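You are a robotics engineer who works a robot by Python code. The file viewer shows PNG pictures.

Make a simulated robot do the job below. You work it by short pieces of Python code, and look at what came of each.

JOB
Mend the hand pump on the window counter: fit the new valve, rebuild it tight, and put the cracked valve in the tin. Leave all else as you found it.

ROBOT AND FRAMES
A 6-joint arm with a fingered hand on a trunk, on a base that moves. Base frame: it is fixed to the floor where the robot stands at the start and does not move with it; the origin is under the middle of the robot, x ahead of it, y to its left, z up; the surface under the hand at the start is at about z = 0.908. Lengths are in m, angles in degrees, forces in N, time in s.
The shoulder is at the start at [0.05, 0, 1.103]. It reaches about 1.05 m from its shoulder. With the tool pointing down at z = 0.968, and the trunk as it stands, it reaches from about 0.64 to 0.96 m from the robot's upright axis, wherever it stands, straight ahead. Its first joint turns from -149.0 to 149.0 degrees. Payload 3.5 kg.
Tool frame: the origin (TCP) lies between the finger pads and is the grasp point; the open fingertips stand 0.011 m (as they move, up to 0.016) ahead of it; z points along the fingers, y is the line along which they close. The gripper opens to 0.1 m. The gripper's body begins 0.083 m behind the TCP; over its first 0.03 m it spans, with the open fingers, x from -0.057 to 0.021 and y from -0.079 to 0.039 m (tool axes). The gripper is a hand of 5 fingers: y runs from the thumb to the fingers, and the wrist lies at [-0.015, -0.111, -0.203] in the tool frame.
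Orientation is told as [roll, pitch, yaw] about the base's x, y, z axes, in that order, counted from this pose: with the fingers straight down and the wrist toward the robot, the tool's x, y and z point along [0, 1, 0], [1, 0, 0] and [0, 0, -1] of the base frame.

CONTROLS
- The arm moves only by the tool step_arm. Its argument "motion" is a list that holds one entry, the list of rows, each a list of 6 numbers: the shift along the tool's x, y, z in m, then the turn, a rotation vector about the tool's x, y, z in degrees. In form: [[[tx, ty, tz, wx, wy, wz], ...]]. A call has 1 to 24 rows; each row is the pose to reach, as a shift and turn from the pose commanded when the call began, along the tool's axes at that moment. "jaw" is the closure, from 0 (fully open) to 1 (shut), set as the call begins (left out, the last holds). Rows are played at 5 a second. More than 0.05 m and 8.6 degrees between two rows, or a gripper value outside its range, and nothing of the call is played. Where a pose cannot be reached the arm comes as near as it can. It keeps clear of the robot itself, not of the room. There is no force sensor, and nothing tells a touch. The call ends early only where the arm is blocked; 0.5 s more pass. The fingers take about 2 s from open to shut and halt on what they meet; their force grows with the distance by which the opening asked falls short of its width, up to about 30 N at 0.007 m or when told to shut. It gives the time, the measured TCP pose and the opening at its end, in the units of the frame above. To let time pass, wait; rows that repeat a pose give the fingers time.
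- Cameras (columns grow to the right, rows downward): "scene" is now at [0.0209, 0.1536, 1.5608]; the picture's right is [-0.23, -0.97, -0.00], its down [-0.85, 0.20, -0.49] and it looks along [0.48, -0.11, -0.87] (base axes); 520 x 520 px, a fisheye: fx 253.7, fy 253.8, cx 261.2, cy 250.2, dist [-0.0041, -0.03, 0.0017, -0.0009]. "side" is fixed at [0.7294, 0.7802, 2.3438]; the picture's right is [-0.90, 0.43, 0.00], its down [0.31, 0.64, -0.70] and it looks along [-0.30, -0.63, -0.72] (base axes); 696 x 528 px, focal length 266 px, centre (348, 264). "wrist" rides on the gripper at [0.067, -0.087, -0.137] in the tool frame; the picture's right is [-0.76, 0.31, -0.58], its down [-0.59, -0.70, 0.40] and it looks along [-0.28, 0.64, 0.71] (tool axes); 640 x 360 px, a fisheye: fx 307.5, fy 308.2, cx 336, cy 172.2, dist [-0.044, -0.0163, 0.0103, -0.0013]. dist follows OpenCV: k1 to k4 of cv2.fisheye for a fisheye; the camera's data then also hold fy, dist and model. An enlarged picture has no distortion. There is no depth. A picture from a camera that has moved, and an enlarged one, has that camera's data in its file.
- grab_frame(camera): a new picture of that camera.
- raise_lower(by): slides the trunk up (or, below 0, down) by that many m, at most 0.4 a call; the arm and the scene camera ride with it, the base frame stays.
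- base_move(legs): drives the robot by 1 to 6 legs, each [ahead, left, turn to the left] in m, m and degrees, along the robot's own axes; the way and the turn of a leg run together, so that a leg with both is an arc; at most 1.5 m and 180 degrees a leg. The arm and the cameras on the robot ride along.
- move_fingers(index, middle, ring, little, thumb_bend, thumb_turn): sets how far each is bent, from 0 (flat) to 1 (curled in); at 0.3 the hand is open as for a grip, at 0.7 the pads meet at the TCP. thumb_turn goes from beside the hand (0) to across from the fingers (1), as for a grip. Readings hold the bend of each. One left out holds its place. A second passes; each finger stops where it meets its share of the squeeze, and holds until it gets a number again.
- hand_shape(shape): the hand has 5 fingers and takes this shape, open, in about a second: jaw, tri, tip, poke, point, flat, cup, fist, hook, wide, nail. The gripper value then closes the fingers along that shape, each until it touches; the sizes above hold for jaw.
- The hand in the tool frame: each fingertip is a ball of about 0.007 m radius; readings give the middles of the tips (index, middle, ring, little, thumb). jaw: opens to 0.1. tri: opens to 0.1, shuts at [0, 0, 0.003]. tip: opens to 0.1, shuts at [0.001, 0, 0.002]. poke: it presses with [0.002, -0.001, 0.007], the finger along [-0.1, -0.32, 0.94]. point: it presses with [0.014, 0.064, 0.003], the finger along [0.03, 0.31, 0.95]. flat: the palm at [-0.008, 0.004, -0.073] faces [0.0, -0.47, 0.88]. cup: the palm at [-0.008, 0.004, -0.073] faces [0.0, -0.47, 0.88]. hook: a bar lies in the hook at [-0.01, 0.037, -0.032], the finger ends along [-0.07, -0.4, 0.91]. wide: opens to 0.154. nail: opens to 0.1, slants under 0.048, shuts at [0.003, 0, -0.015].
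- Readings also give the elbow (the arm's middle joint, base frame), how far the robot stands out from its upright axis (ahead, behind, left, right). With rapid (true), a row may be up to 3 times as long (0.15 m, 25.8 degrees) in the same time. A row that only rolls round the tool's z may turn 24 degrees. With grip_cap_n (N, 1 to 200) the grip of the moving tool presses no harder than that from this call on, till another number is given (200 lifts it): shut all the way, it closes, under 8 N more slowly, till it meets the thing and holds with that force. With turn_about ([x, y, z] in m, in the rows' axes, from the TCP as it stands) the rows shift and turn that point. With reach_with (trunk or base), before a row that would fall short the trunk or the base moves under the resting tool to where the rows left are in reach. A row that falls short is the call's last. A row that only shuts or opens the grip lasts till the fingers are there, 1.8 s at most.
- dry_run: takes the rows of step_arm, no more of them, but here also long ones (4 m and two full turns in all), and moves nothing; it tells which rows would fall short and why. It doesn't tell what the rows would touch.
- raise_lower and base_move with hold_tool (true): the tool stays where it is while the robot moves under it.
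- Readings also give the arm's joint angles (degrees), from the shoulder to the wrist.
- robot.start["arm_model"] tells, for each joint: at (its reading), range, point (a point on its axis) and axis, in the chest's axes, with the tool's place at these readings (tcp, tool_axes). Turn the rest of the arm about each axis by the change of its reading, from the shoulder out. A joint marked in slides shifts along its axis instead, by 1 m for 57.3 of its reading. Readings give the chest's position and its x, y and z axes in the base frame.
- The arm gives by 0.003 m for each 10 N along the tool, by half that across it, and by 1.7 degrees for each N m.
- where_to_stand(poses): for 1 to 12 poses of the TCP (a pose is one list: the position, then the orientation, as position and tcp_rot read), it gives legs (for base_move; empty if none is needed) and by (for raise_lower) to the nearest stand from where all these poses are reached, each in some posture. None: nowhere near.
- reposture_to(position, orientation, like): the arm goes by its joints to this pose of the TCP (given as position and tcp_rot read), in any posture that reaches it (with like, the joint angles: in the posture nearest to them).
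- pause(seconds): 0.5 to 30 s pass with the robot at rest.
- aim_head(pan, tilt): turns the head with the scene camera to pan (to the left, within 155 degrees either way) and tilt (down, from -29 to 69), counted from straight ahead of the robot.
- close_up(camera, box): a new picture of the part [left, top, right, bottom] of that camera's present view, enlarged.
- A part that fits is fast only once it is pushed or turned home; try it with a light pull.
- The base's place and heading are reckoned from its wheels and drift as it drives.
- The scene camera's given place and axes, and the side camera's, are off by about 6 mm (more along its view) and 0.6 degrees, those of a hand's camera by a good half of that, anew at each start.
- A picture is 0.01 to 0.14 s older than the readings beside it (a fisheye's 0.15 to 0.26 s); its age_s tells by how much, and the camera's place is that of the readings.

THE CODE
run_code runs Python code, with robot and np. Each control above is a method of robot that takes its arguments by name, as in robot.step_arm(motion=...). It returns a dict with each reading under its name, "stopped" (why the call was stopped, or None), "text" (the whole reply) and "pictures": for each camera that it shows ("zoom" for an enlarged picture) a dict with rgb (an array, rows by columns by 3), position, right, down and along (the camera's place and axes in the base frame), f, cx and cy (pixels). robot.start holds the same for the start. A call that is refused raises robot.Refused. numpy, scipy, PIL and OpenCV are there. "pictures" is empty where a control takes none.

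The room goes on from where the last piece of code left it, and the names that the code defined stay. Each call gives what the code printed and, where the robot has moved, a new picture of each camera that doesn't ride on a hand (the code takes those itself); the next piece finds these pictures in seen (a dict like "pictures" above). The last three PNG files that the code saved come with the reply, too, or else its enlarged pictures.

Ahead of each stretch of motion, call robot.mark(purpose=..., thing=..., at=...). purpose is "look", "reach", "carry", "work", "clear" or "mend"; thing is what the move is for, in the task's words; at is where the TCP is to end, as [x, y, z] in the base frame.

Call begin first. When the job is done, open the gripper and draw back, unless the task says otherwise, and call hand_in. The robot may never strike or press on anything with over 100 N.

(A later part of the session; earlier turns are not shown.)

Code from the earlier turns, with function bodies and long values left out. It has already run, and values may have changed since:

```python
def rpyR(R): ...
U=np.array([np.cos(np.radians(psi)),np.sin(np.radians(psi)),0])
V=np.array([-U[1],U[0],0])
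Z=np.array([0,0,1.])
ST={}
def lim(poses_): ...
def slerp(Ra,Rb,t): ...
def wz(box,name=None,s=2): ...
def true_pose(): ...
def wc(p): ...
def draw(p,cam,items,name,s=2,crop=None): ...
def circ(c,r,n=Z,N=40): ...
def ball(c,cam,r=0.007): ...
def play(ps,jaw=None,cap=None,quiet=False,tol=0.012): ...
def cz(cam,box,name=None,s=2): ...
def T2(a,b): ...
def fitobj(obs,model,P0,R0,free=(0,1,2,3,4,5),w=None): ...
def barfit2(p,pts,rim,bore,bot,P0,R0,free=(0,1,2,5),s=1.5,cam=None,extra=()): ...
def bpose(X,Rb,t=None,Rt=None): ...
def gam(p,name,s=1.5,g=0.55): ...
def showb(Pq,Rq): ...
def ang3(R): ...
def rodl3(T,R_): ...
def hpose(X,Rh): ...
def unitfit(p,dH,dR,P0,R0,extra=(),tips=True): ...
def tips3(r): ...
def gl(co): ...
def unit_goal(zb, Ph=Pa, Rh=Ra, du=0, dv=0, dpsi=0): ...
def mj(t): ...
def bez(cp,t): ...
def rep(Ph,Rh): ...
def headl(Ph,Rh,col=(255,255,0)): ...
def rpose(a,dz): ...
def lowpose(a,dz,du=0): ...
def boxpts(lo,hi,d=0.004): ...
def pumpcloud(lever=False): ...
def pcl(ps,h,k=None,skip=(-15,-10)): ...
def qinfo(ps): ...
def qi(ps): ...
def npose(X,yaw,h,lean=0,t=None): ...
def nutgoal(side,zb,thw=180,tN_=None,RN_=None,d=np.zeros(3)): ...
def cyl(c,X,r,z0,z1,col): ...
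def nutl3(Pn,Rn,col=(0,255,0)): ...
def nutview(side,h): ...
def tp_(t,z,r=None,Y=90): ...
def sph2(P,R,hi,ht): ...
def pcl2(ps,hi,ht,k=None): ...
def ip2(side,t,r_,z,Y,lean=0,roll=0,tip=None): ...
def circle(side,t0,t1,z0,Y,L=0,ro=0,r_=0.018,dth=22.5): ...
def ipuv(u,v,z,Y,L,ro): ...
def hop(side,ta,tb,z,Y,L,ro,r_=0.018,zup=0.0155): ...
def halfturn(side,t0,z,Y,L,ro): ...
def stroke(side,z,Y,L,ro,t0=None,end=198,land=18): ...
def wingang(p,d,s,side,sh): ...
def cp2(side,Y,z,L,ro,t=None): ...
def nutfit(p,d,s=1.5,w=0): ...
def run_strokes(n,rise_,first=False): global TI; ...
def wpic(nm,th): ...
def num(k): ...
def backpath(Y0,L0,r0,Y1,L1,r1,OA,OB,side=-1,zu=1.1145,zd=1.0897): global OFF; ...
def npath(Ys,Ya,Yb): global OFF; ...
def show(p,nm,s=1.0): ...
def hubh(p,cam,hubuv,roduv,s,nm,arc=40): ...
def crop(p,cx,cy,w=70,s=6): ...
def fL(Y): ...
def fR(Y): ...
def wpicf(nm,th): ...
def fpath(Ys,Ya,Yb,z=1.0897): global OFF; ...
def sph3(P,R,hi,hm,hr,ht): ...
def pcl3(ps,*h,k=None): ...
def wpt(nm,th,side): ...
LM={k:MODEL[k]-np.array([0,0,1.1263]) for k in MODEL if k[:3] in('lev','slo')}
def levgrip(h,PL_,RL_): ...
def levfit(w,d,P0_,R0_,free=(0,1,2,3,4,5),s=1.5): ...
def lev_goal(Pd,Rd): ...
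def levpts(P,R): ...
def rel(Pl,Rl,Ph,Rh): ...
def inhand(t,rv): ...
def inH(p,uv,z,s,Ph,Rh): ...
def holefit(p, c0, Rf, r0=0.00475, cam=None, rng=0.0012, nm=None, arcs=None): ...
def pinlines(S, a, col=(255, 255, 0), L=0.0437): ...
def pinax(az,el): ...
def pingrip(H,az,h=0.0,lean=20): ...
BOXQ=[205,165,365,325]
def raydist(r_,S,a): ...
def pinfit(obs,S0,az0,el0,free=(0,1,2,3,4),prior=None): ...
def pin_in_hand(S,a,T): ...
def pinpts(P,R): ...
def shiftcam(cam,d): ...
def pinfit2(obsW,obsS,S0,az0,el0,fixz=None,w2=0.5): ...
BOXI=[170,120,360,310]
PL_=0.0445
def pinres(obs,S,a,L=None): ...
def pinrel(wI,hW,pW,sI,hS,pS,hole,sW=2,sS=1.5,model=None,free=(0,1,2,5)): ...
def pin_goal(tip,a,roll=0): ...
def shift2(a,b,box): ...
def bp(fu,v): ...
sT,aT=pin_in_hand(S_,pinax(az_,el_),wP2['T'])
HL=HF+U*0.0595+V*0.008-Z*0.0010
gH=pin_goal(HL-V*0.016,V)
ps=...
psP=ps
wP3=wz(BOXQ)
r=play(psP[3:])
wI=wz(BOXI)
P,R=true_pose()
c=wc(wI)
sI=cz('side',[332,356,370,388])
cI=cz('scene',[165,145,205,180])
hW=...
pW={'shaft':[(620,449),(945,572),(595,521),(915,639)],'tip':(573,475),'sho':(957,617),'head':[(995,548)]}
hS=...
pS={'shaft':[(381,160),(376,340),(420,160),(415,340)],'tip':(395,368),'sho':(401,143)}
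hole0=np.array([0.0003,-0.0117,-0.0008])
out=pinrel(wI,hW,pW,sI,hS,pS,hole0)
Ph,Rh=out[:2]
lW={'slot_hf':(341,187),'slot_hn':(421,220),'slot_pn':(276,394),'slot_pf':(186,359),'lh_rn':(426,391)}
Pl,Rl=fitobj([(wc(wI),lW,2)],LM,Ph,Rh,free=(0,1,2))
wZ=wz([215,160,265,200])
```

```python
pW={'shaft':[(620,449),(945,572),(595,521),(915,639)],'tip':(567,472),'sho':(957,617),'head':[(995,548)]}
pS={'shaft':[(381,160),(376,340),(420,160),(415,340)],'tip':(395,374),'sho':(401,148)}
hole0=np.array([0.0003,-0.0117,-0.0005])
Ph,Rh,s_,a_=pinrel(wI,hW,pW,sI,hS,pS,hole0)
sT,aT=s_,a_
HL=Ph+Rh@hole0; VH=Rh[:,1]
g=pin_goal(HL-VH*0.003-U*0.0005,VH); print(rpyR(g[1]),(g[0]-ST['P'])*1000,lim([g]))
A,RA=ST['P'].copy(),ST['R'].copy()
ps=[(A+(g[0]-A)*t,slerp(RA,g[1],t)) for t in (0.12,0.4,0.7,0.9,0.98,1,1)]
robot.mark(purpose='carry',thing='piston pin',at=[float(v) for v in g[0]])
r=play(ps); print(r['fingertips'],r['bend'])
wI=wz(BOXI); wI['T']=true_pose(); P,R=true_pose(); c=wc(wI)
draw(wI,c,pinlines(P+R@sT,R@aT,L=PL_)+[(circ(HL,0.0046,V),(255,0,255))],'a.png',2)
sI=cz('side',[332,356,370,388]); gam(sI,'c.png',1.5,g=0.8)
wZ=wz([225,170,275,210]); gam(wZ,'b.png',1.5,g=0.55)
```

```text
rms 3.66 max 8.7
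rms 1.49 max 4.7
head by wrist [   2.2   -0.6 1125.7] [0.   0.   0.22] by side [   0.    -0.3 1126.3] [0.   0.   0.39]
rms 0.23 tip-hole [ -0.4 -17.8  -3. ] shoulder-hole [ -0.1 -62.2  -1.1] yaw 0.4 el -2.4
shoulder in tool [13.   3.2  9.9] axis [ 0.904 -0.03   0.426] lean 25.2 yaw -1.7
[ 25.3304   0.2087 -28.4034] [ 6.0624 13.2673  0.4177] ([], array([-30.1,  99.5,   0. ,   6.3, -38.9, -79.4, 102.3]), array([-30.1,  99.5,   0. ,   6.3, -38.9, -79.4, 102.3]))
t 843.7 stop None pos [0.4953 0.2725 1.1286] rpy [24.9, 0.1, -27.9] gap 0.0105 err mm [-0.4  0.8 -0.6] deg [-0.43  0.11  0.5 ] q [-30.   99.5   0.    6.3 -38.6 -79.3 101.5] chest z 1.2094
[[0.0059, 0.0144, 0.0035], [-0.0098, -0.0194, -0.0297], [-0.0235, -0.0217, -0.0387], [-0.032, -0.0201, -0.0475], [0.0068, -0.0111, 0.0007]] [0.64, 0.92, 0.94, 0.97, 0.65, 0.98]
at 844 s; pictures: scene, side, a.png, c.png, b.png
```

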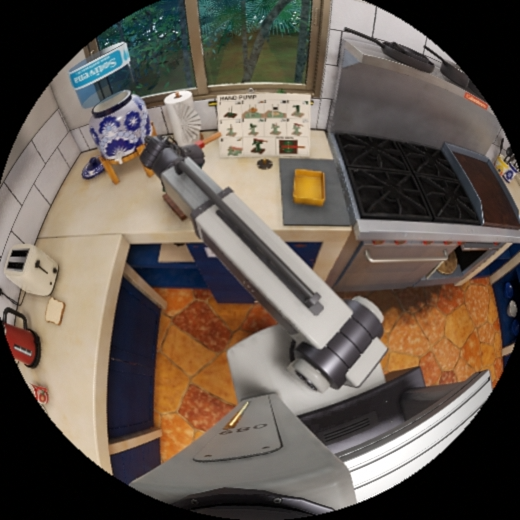

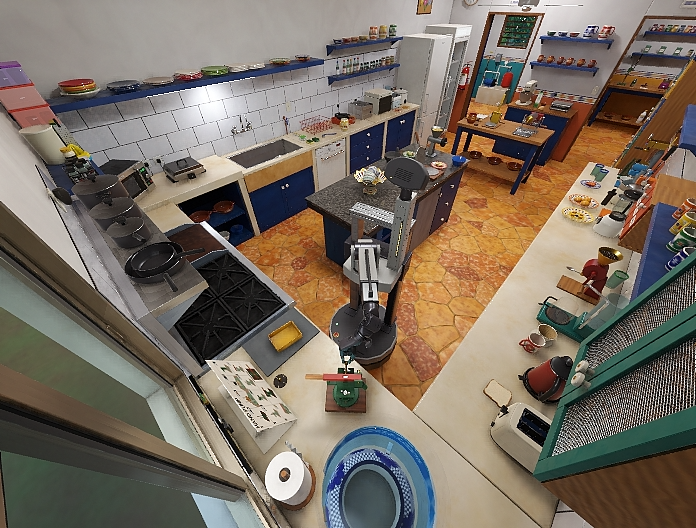

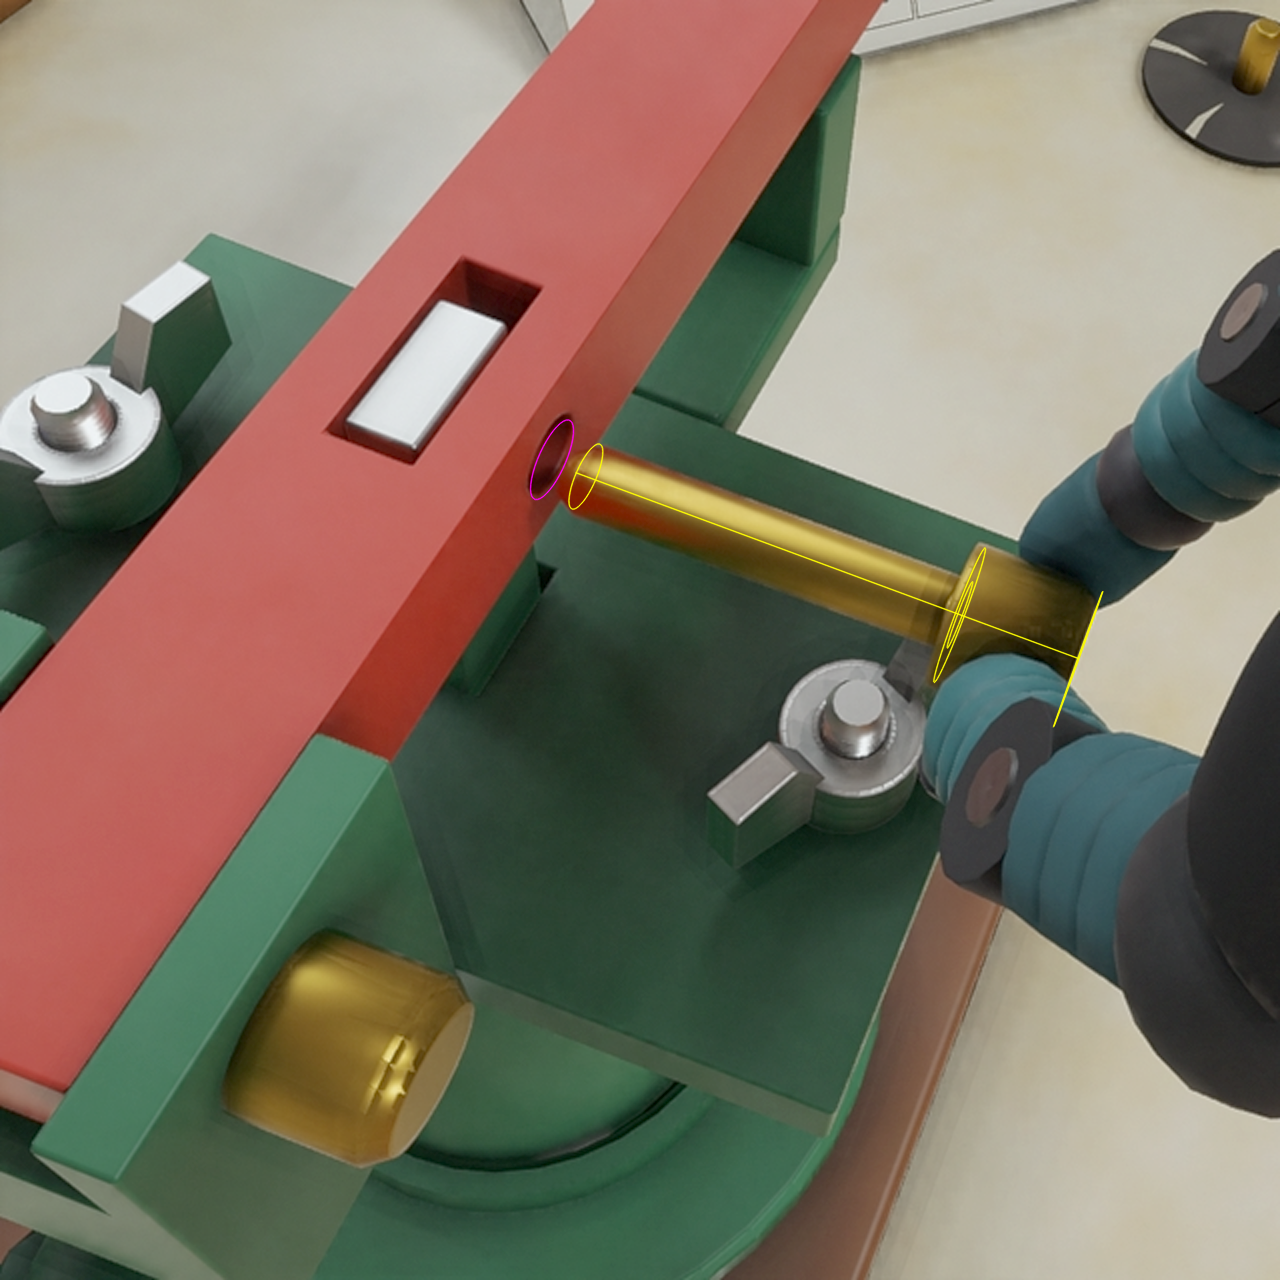

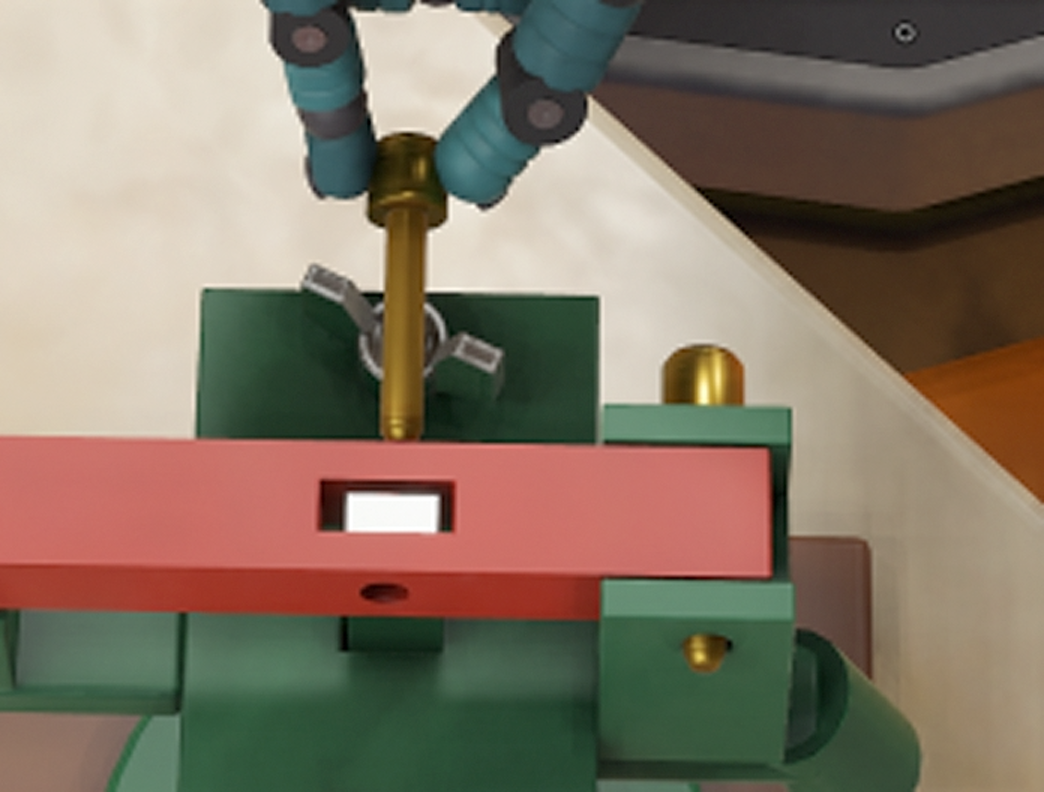

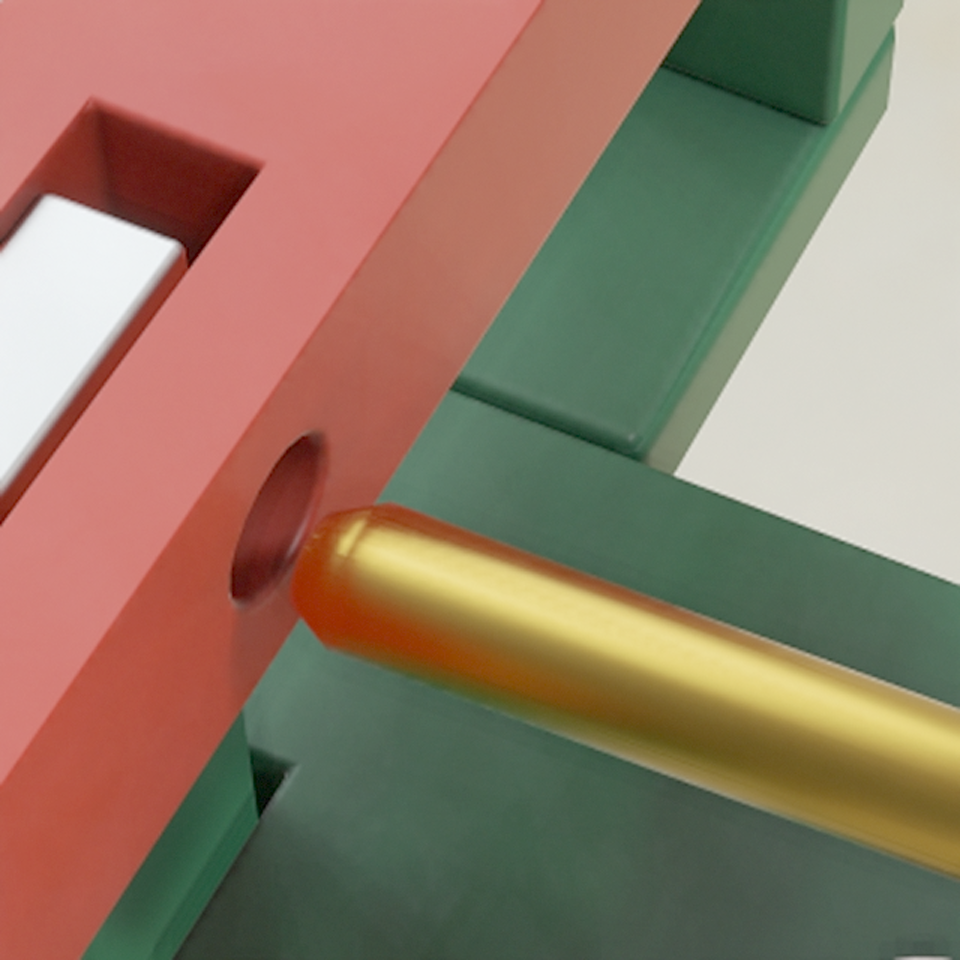

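```python
s0=cz('side',[322,356,382,416])
ps=[pin_goal(HL+VH*d+U*du_,VH) for d,du_ in ((-0.0028,0.0003),(-0.002,0.0010),(-0.0005,0.0012),(0.0015,0.0012),(0.003,0.0012),(0.004,0.0012),(0.004,0.0012))]
robot.mark(purpose='work',thing='piston pin',at=[float(v) for v in ps[-1][0]])
r=play(ps); print(r['fingertips'],r['bend'])
wI=wz(BOXI); wI['T']=true_pose(); P,R=true_pose(); c=wc(wI)
draw(wI,c,pinlines(P+R@sT,R@aT,L=PL_)+[(circ(HL,0.0046,V),(255,0,255))],'a.png',1.5)
sI=cz('side',[332,356,370,388]); gam(sI,'c.png',1.5,g=0.8)
wZ=wz([225,170,275,210]); gam(wZ,'b.png',1.5,g=0.55)
sB=cz('side',[322,356,382,416])
print('plate',shift2(s0,sB,(200,270,380,400)),'board',shift2(s0,sB,(90,400,250,520)),'lever',shift2(s0,sB,(60,150,240,240)))
```

```text
t 845.2 stop None pos [0.5001 0.278  1.1289] rpy [24.9, 0.1, -27.9] gap 0.0105 err mm [-0.3  0.8 -0.3] deg [-0.43  0.11  0.5 ] q [-29.8  99.4   0.    6.7 -38.5 -79.1 101.4] chest z 1.2094
[[0.0059, 0.0144, 0.0035], [-0.0098, -0.0194, -0.0297], [-0.0235, -0.0217, -0.0387], [-0.032, -0.0201, -0.0475], [0.0068, -0.0111, 0.0007]] [0.64, 0.92, 0.94, 0.97, 0.65, 0.98]
plate [0.03 0.55] board [-0.01 -0.02] lever [-0.03 -0.16]
at 845 s; pictures: scene, side, a.png, c.png, b.png
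```

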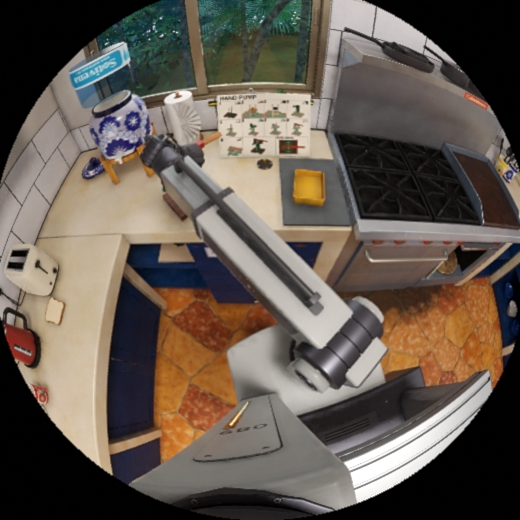

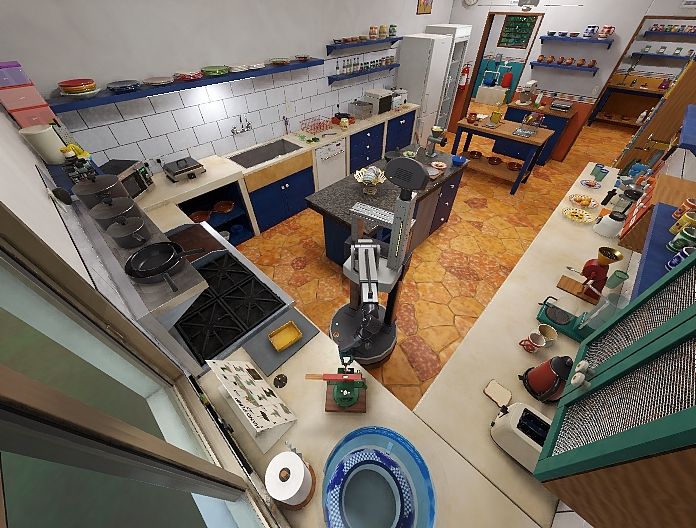

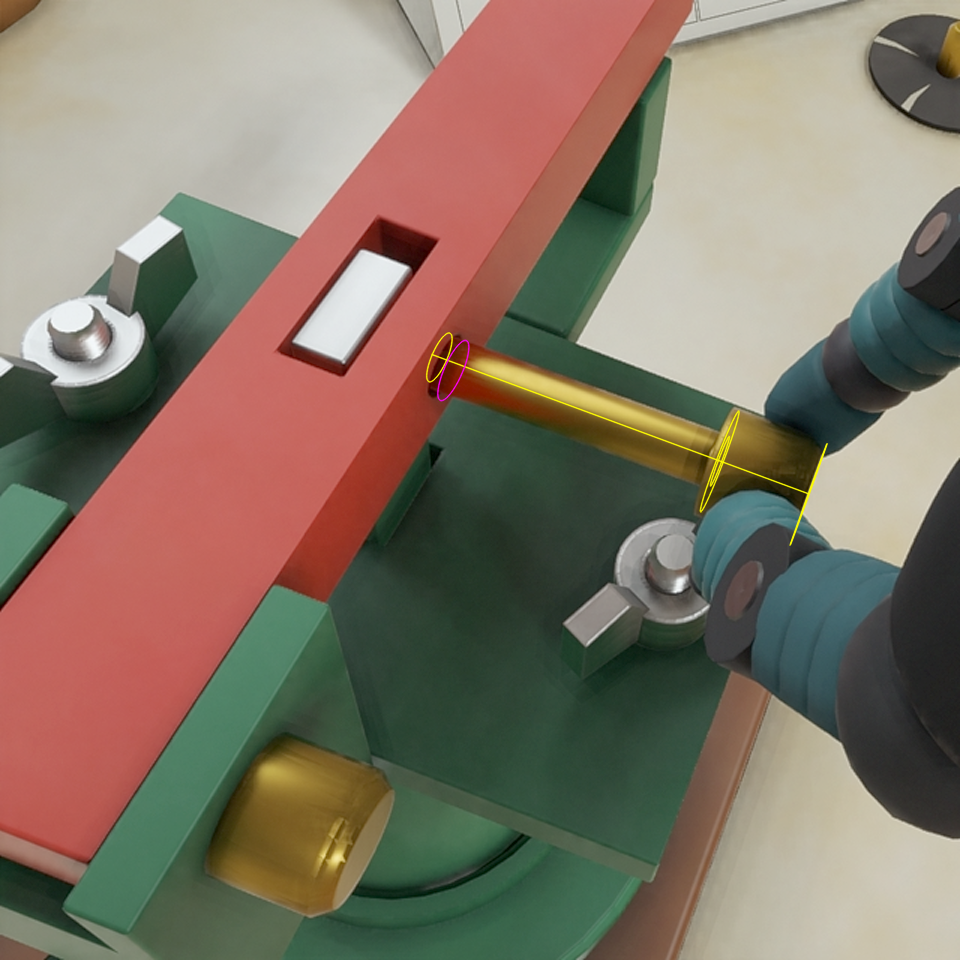

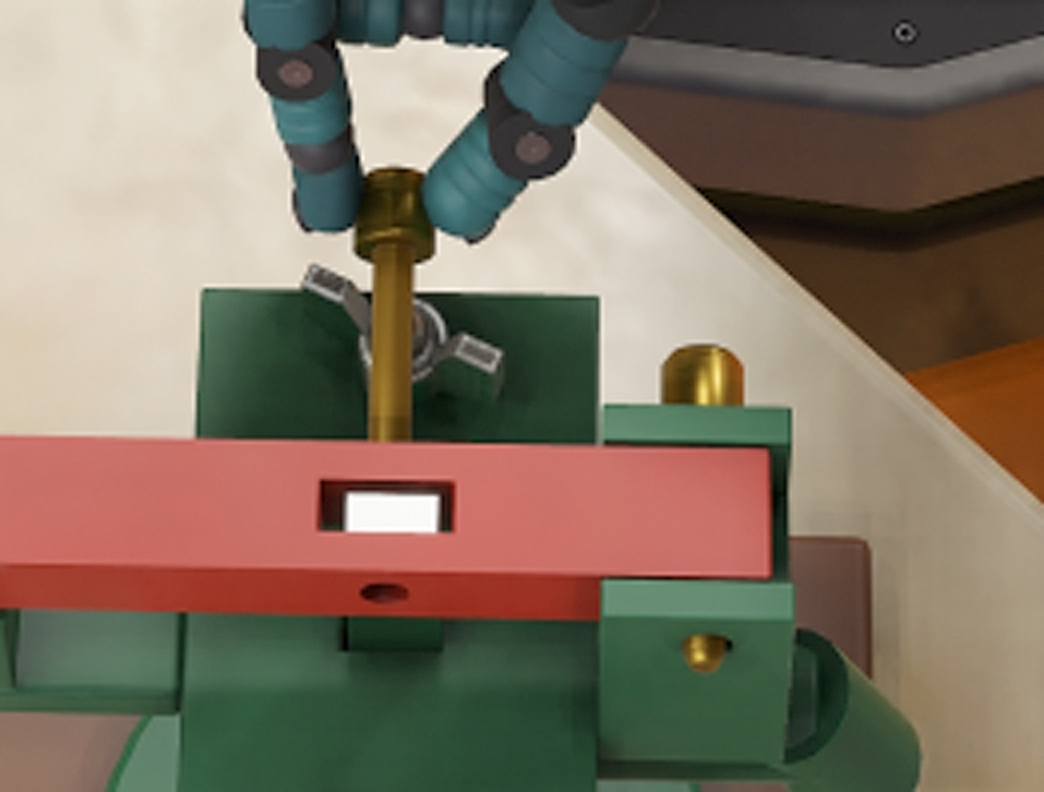

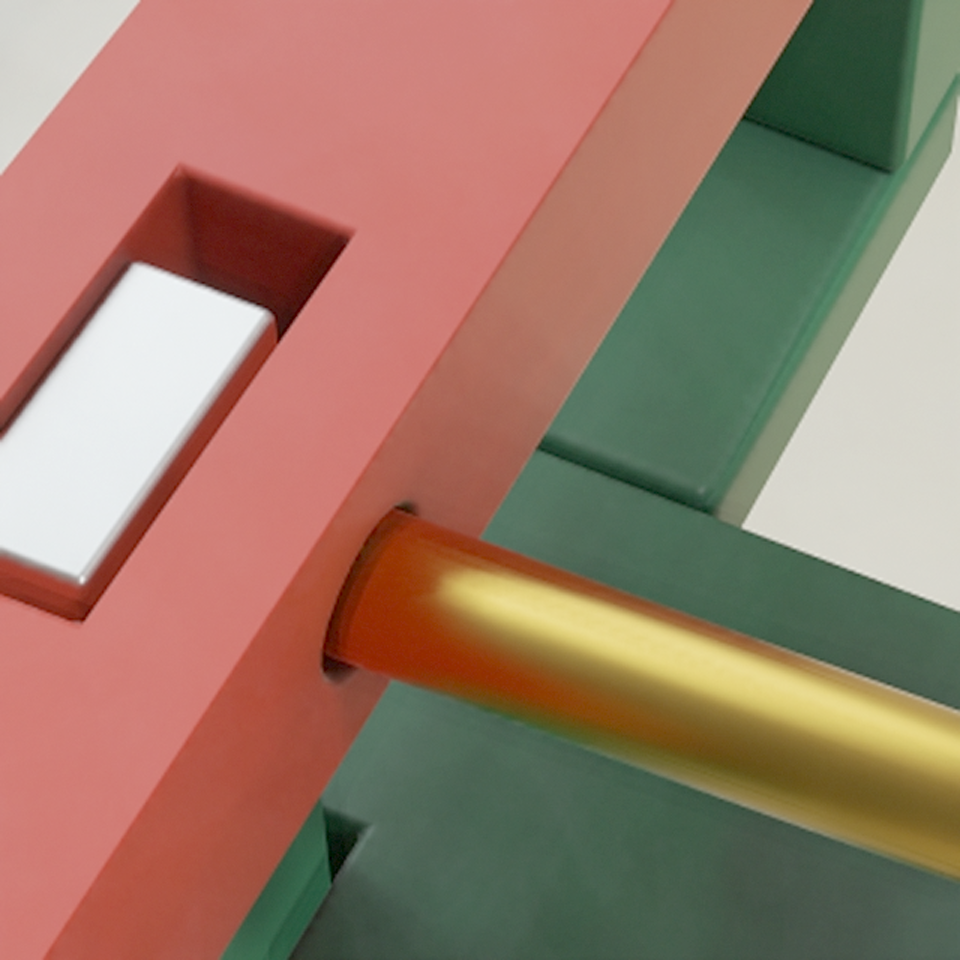

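```python
ps=[pin_goal(HL+VH*d+U*du_,VH) for d,du_ in ((0.005,0.0011),(0.007,0.001),(0.009,0.001),(0.011,0.001),(0.013,0.001),(0.014,0.001),(0.014,0.001))]
robot.mark(purpose='work',thing='piston pin',at=[float(v) for v in ps[-1][0]])
r=play(ps); print(r['fingertips'],r['bend'])
wI=wz(BOXI); wI['T']=true_pose(); P,R=true_pose(); c=wc(wI)
draw(wI,c,pinlines(P+R@sT,R@aT,L=PL_)+[(circ(HL,0.0046,V),(255,0,255))],'a.png',1.5)
sI=cz('side',[332,356,370,388]); gam(sI,'c.png',1.5,g=0.8)
sB=cz('side',[322,356,382,416])
print('plate',shift2(s0,sB,(200,270,380,400)),'board',shift2(s0,sB,(90,400,250,520)),'lever',shift2(s0,sB,(60,150,240,240)))
```

```text
t 846.7 stop None pos [0.5034 0.2867 1.1283] rpy [24.9, 0.1, -27.9] gap 0.0105 err mm [-1.3  0.5 -0.9] deg [-0.43  0.11  0.5 ] q [-29.8  99.2   0.    7.3 -38.6 -79.  101.6] chest z 1.2094
[[0.0059, 0.0144, 0.0035], [-0.0098, -0.0194, -0.0297], [-0.0235, -0.0217, -0.0387], [-0.032, -0.0201, -0.0475], [0.0068, -0.0111, 0.0007]] [0.64, 0.92, 0.94, 0.97, 0.65, 0.98]
plate [0.04 0.56] board [-0.01 -0.05] lever [ 0.02 -0.22]
at 847 s; pictures: scene, side, a.png, c.png
```

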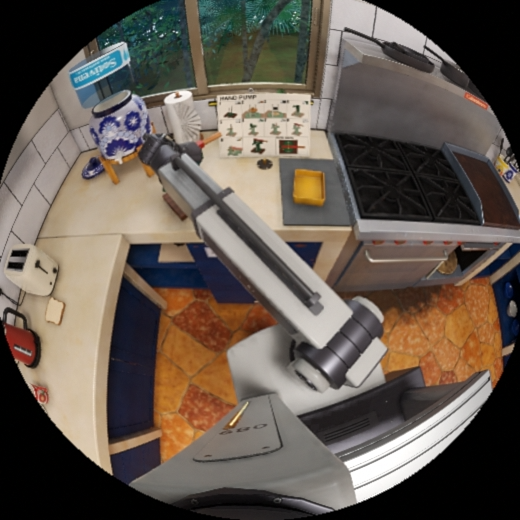

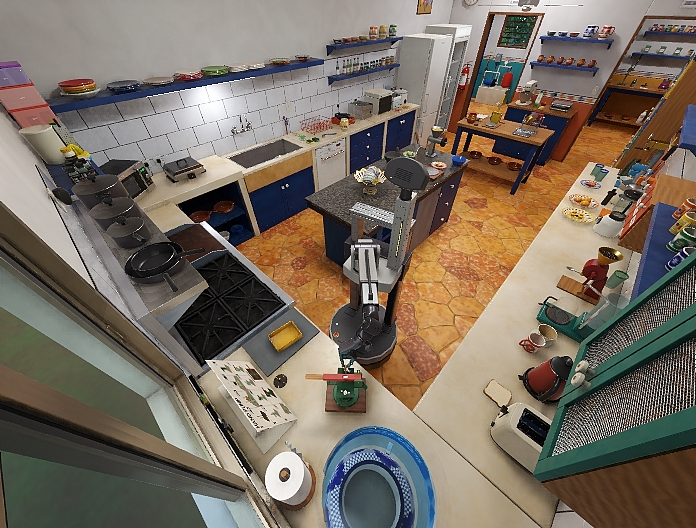

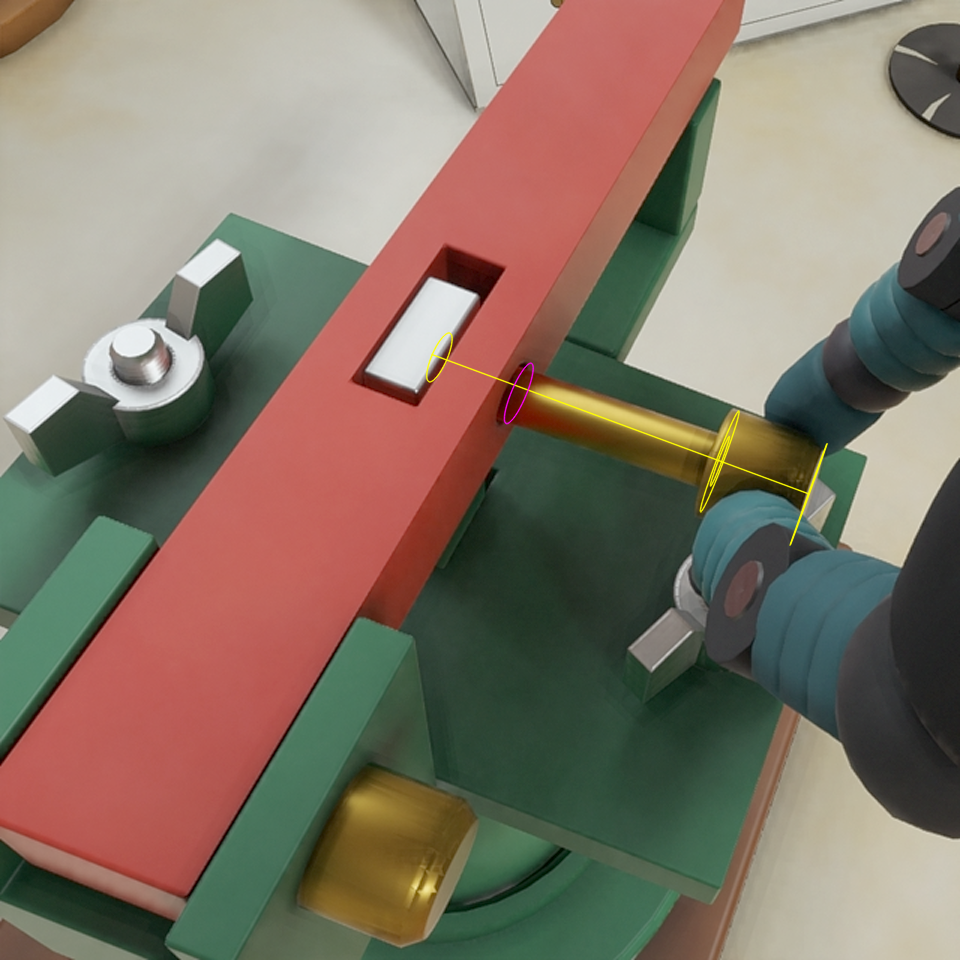

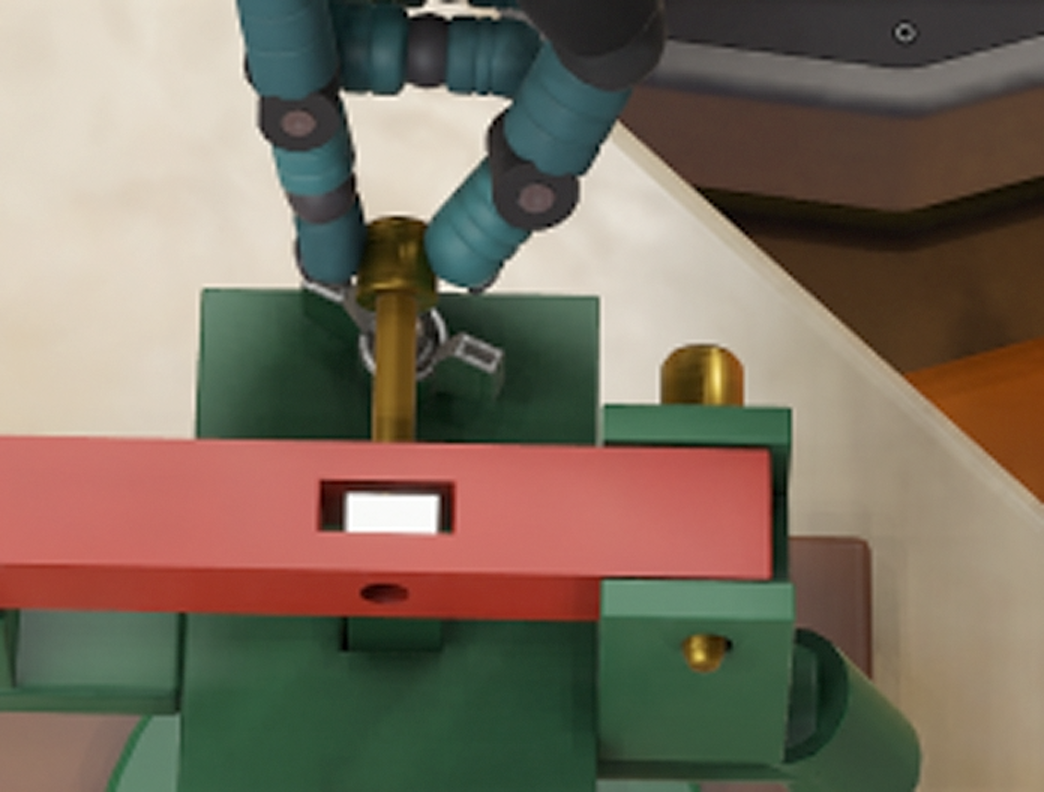

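```python
ps=[pin_goal(HL+VH*d+U*du_,VH) for d,du_ in ((0.015,0.0013),(0.017,0.0015),(0.019,0.0016),(0.022,0.0016),(0.026,0.0016),(0.029,0.0016),(0.030,0.0016),(0.030,0.0016))]
robot.mark(purpose='work',thing='piston pin',at=[float(v) for v in ps[-1][0]])
r=play(ps); print(r['fingertips'],r['bend'])
wI=wz(BOXI); wI['T']=true_pose(); P,R=true_pose(); c=wc(wI)
draw(wI,c,pinlines(P+R@sT,R@aT,L=PL_)+[(circ(HL,0.0046,V),(255,0,255))],'a.png',1.5)
sI=cz('side',[332,356,370,388]); gam(sI,'c.png',1.5,g=0.8)
sB=cz('side',[322,356,382,416])
print('plate',shift2(s0,sB,(200,270,380,400)),'board',shift2(s0,sB,(90,400,250,520)),'lever',shift2(s0,sB,(60,150,240,240)))
```

```text
t 848.6 stop None pos [0.5123 0.3014 1.1279] rpy [24.9, 0.1, -27.9] gap 0.0102 err mm [-0.1  1.2 -1.3] deg [-0.43  0.11  0.5 ] q [-29.8  99.    0.    8.2 -38.6 -78.8 101.7] chest z 1.2094
[[0.0059, 0.0144, 0.0035], [-0.0098, -0.0194, -0.0297], [-0.0235, -0.0217, -0.0387], [-0.032, -0.0201, -0.0475], [0.0062, -0.0109, 0.0009]] [0.64, 0.92, 0.94, 0.97, 0.65, 0.99]
plate [0.05 0.55] board [-0.05 -0.04] lever [0.04 0.6 ]
at 849 s; pictures: scene, side, a.png, c.png
```

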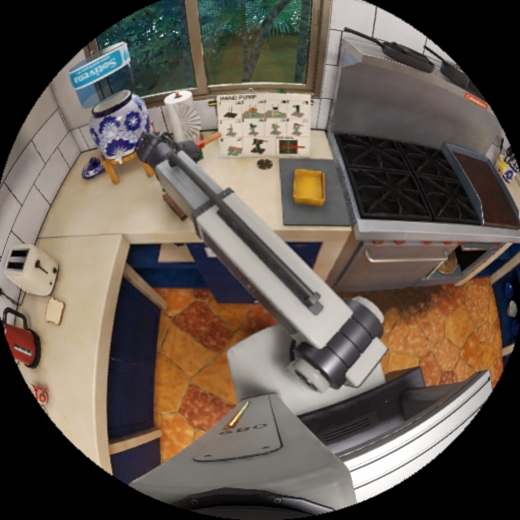

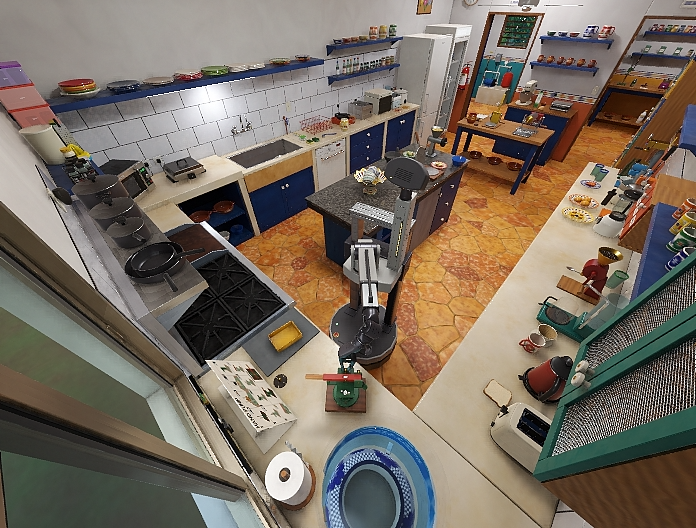

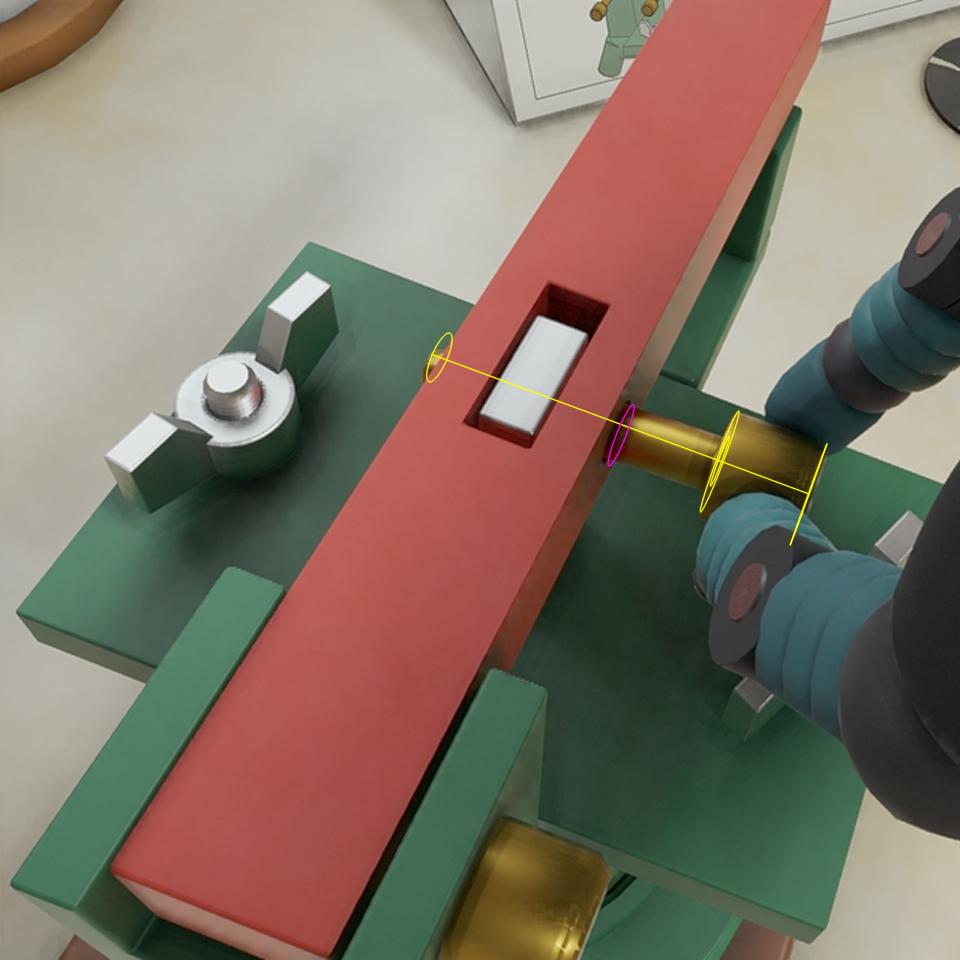

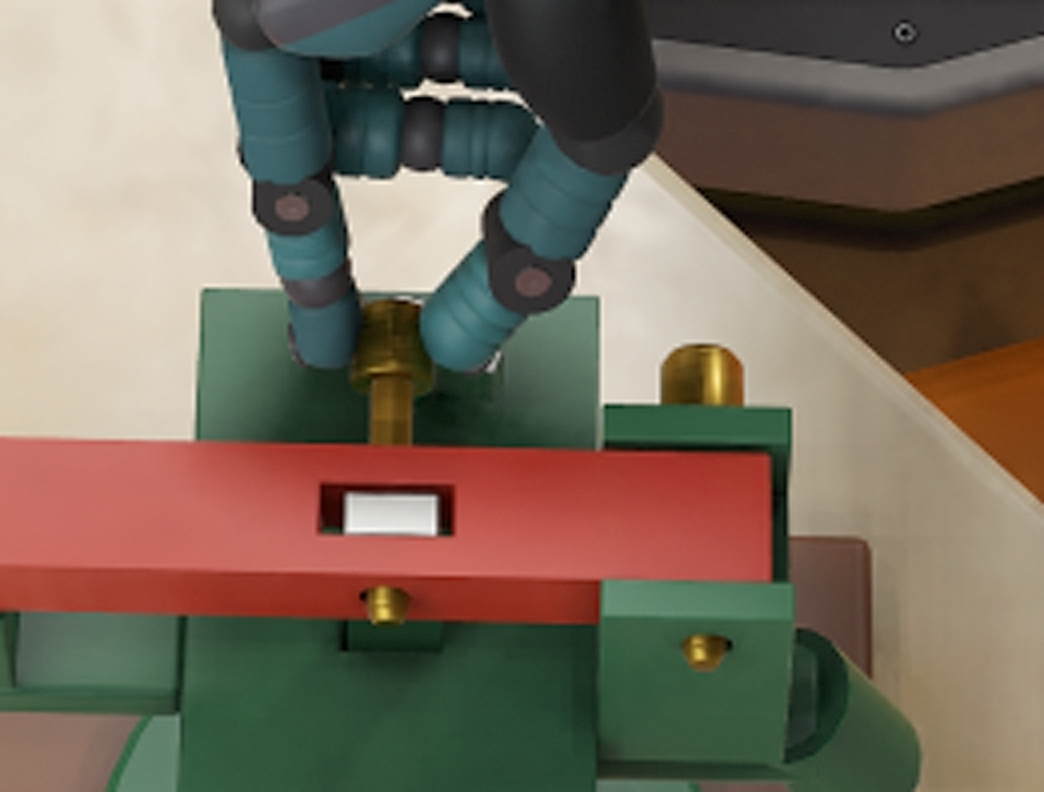

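```python
ps=[pin_goal(HL+VH*d+U*0.0016+Z*0.0005,VH) for d in (0.031,0.034,0.037,0.040,0.042,0.0435,0.044,0.044)]
robot.mark(purpose='work',thing='piston pin',at=[float(v) for v in ps[-1][0]])
r=play(ps); print(r['fingertips'],r['bend'])
wI=wz(BOXI); wI['T']=true_pose(); P,R=true_pose(); c=wc(wI)
draw(wI,c,[(circ(HL,0.0046,V),(255,0,255))],'a.png',1.5)
sI=cz('side',[332,356,370,388]); gam(sI,'c.png',1.5,g=0.8)
wB=wz([275,180,355,250]); gam(wB,'b.png',1.5,g=0.7)
sB=cz('side',[322,356,382,416])
print('plate',shift2(s0,sB,(200,270,380,400)),'board',shift2(s0,sB,(90,400,250,520)),'lever',shift2(s0,sB,(60,150,240,240)))
```

```text
t 850.5 stop None pos [0.5186 0.3136 1.1275] rpy [24.9, 0.1, -27.9] gap 0.0102 err mm [-0.1  0.8 -2.2] deg [-0.43  0.11  0.5 ] q [-29.7  98.8   0.    9.  -38.6 -78.6 101.8] chest z 1.2094
[[0.0059, 0.0144, 0.0035], [-0.0098, -0.0194, -0.0297], [-0.0235, -0.0217, -0.0387], [-0.032, -0.0201, -0.0475], [0.0062, -0.0109, 0.0009]] [0.64, 0.92, 0.94, 0.97, 0.65, 0.99]
plate [0.04 0.42] board [-0.02 -0.05] lever [0.07 1.27]
at 851 s; pictures: scene, side, a.png, c.png, b.png
```

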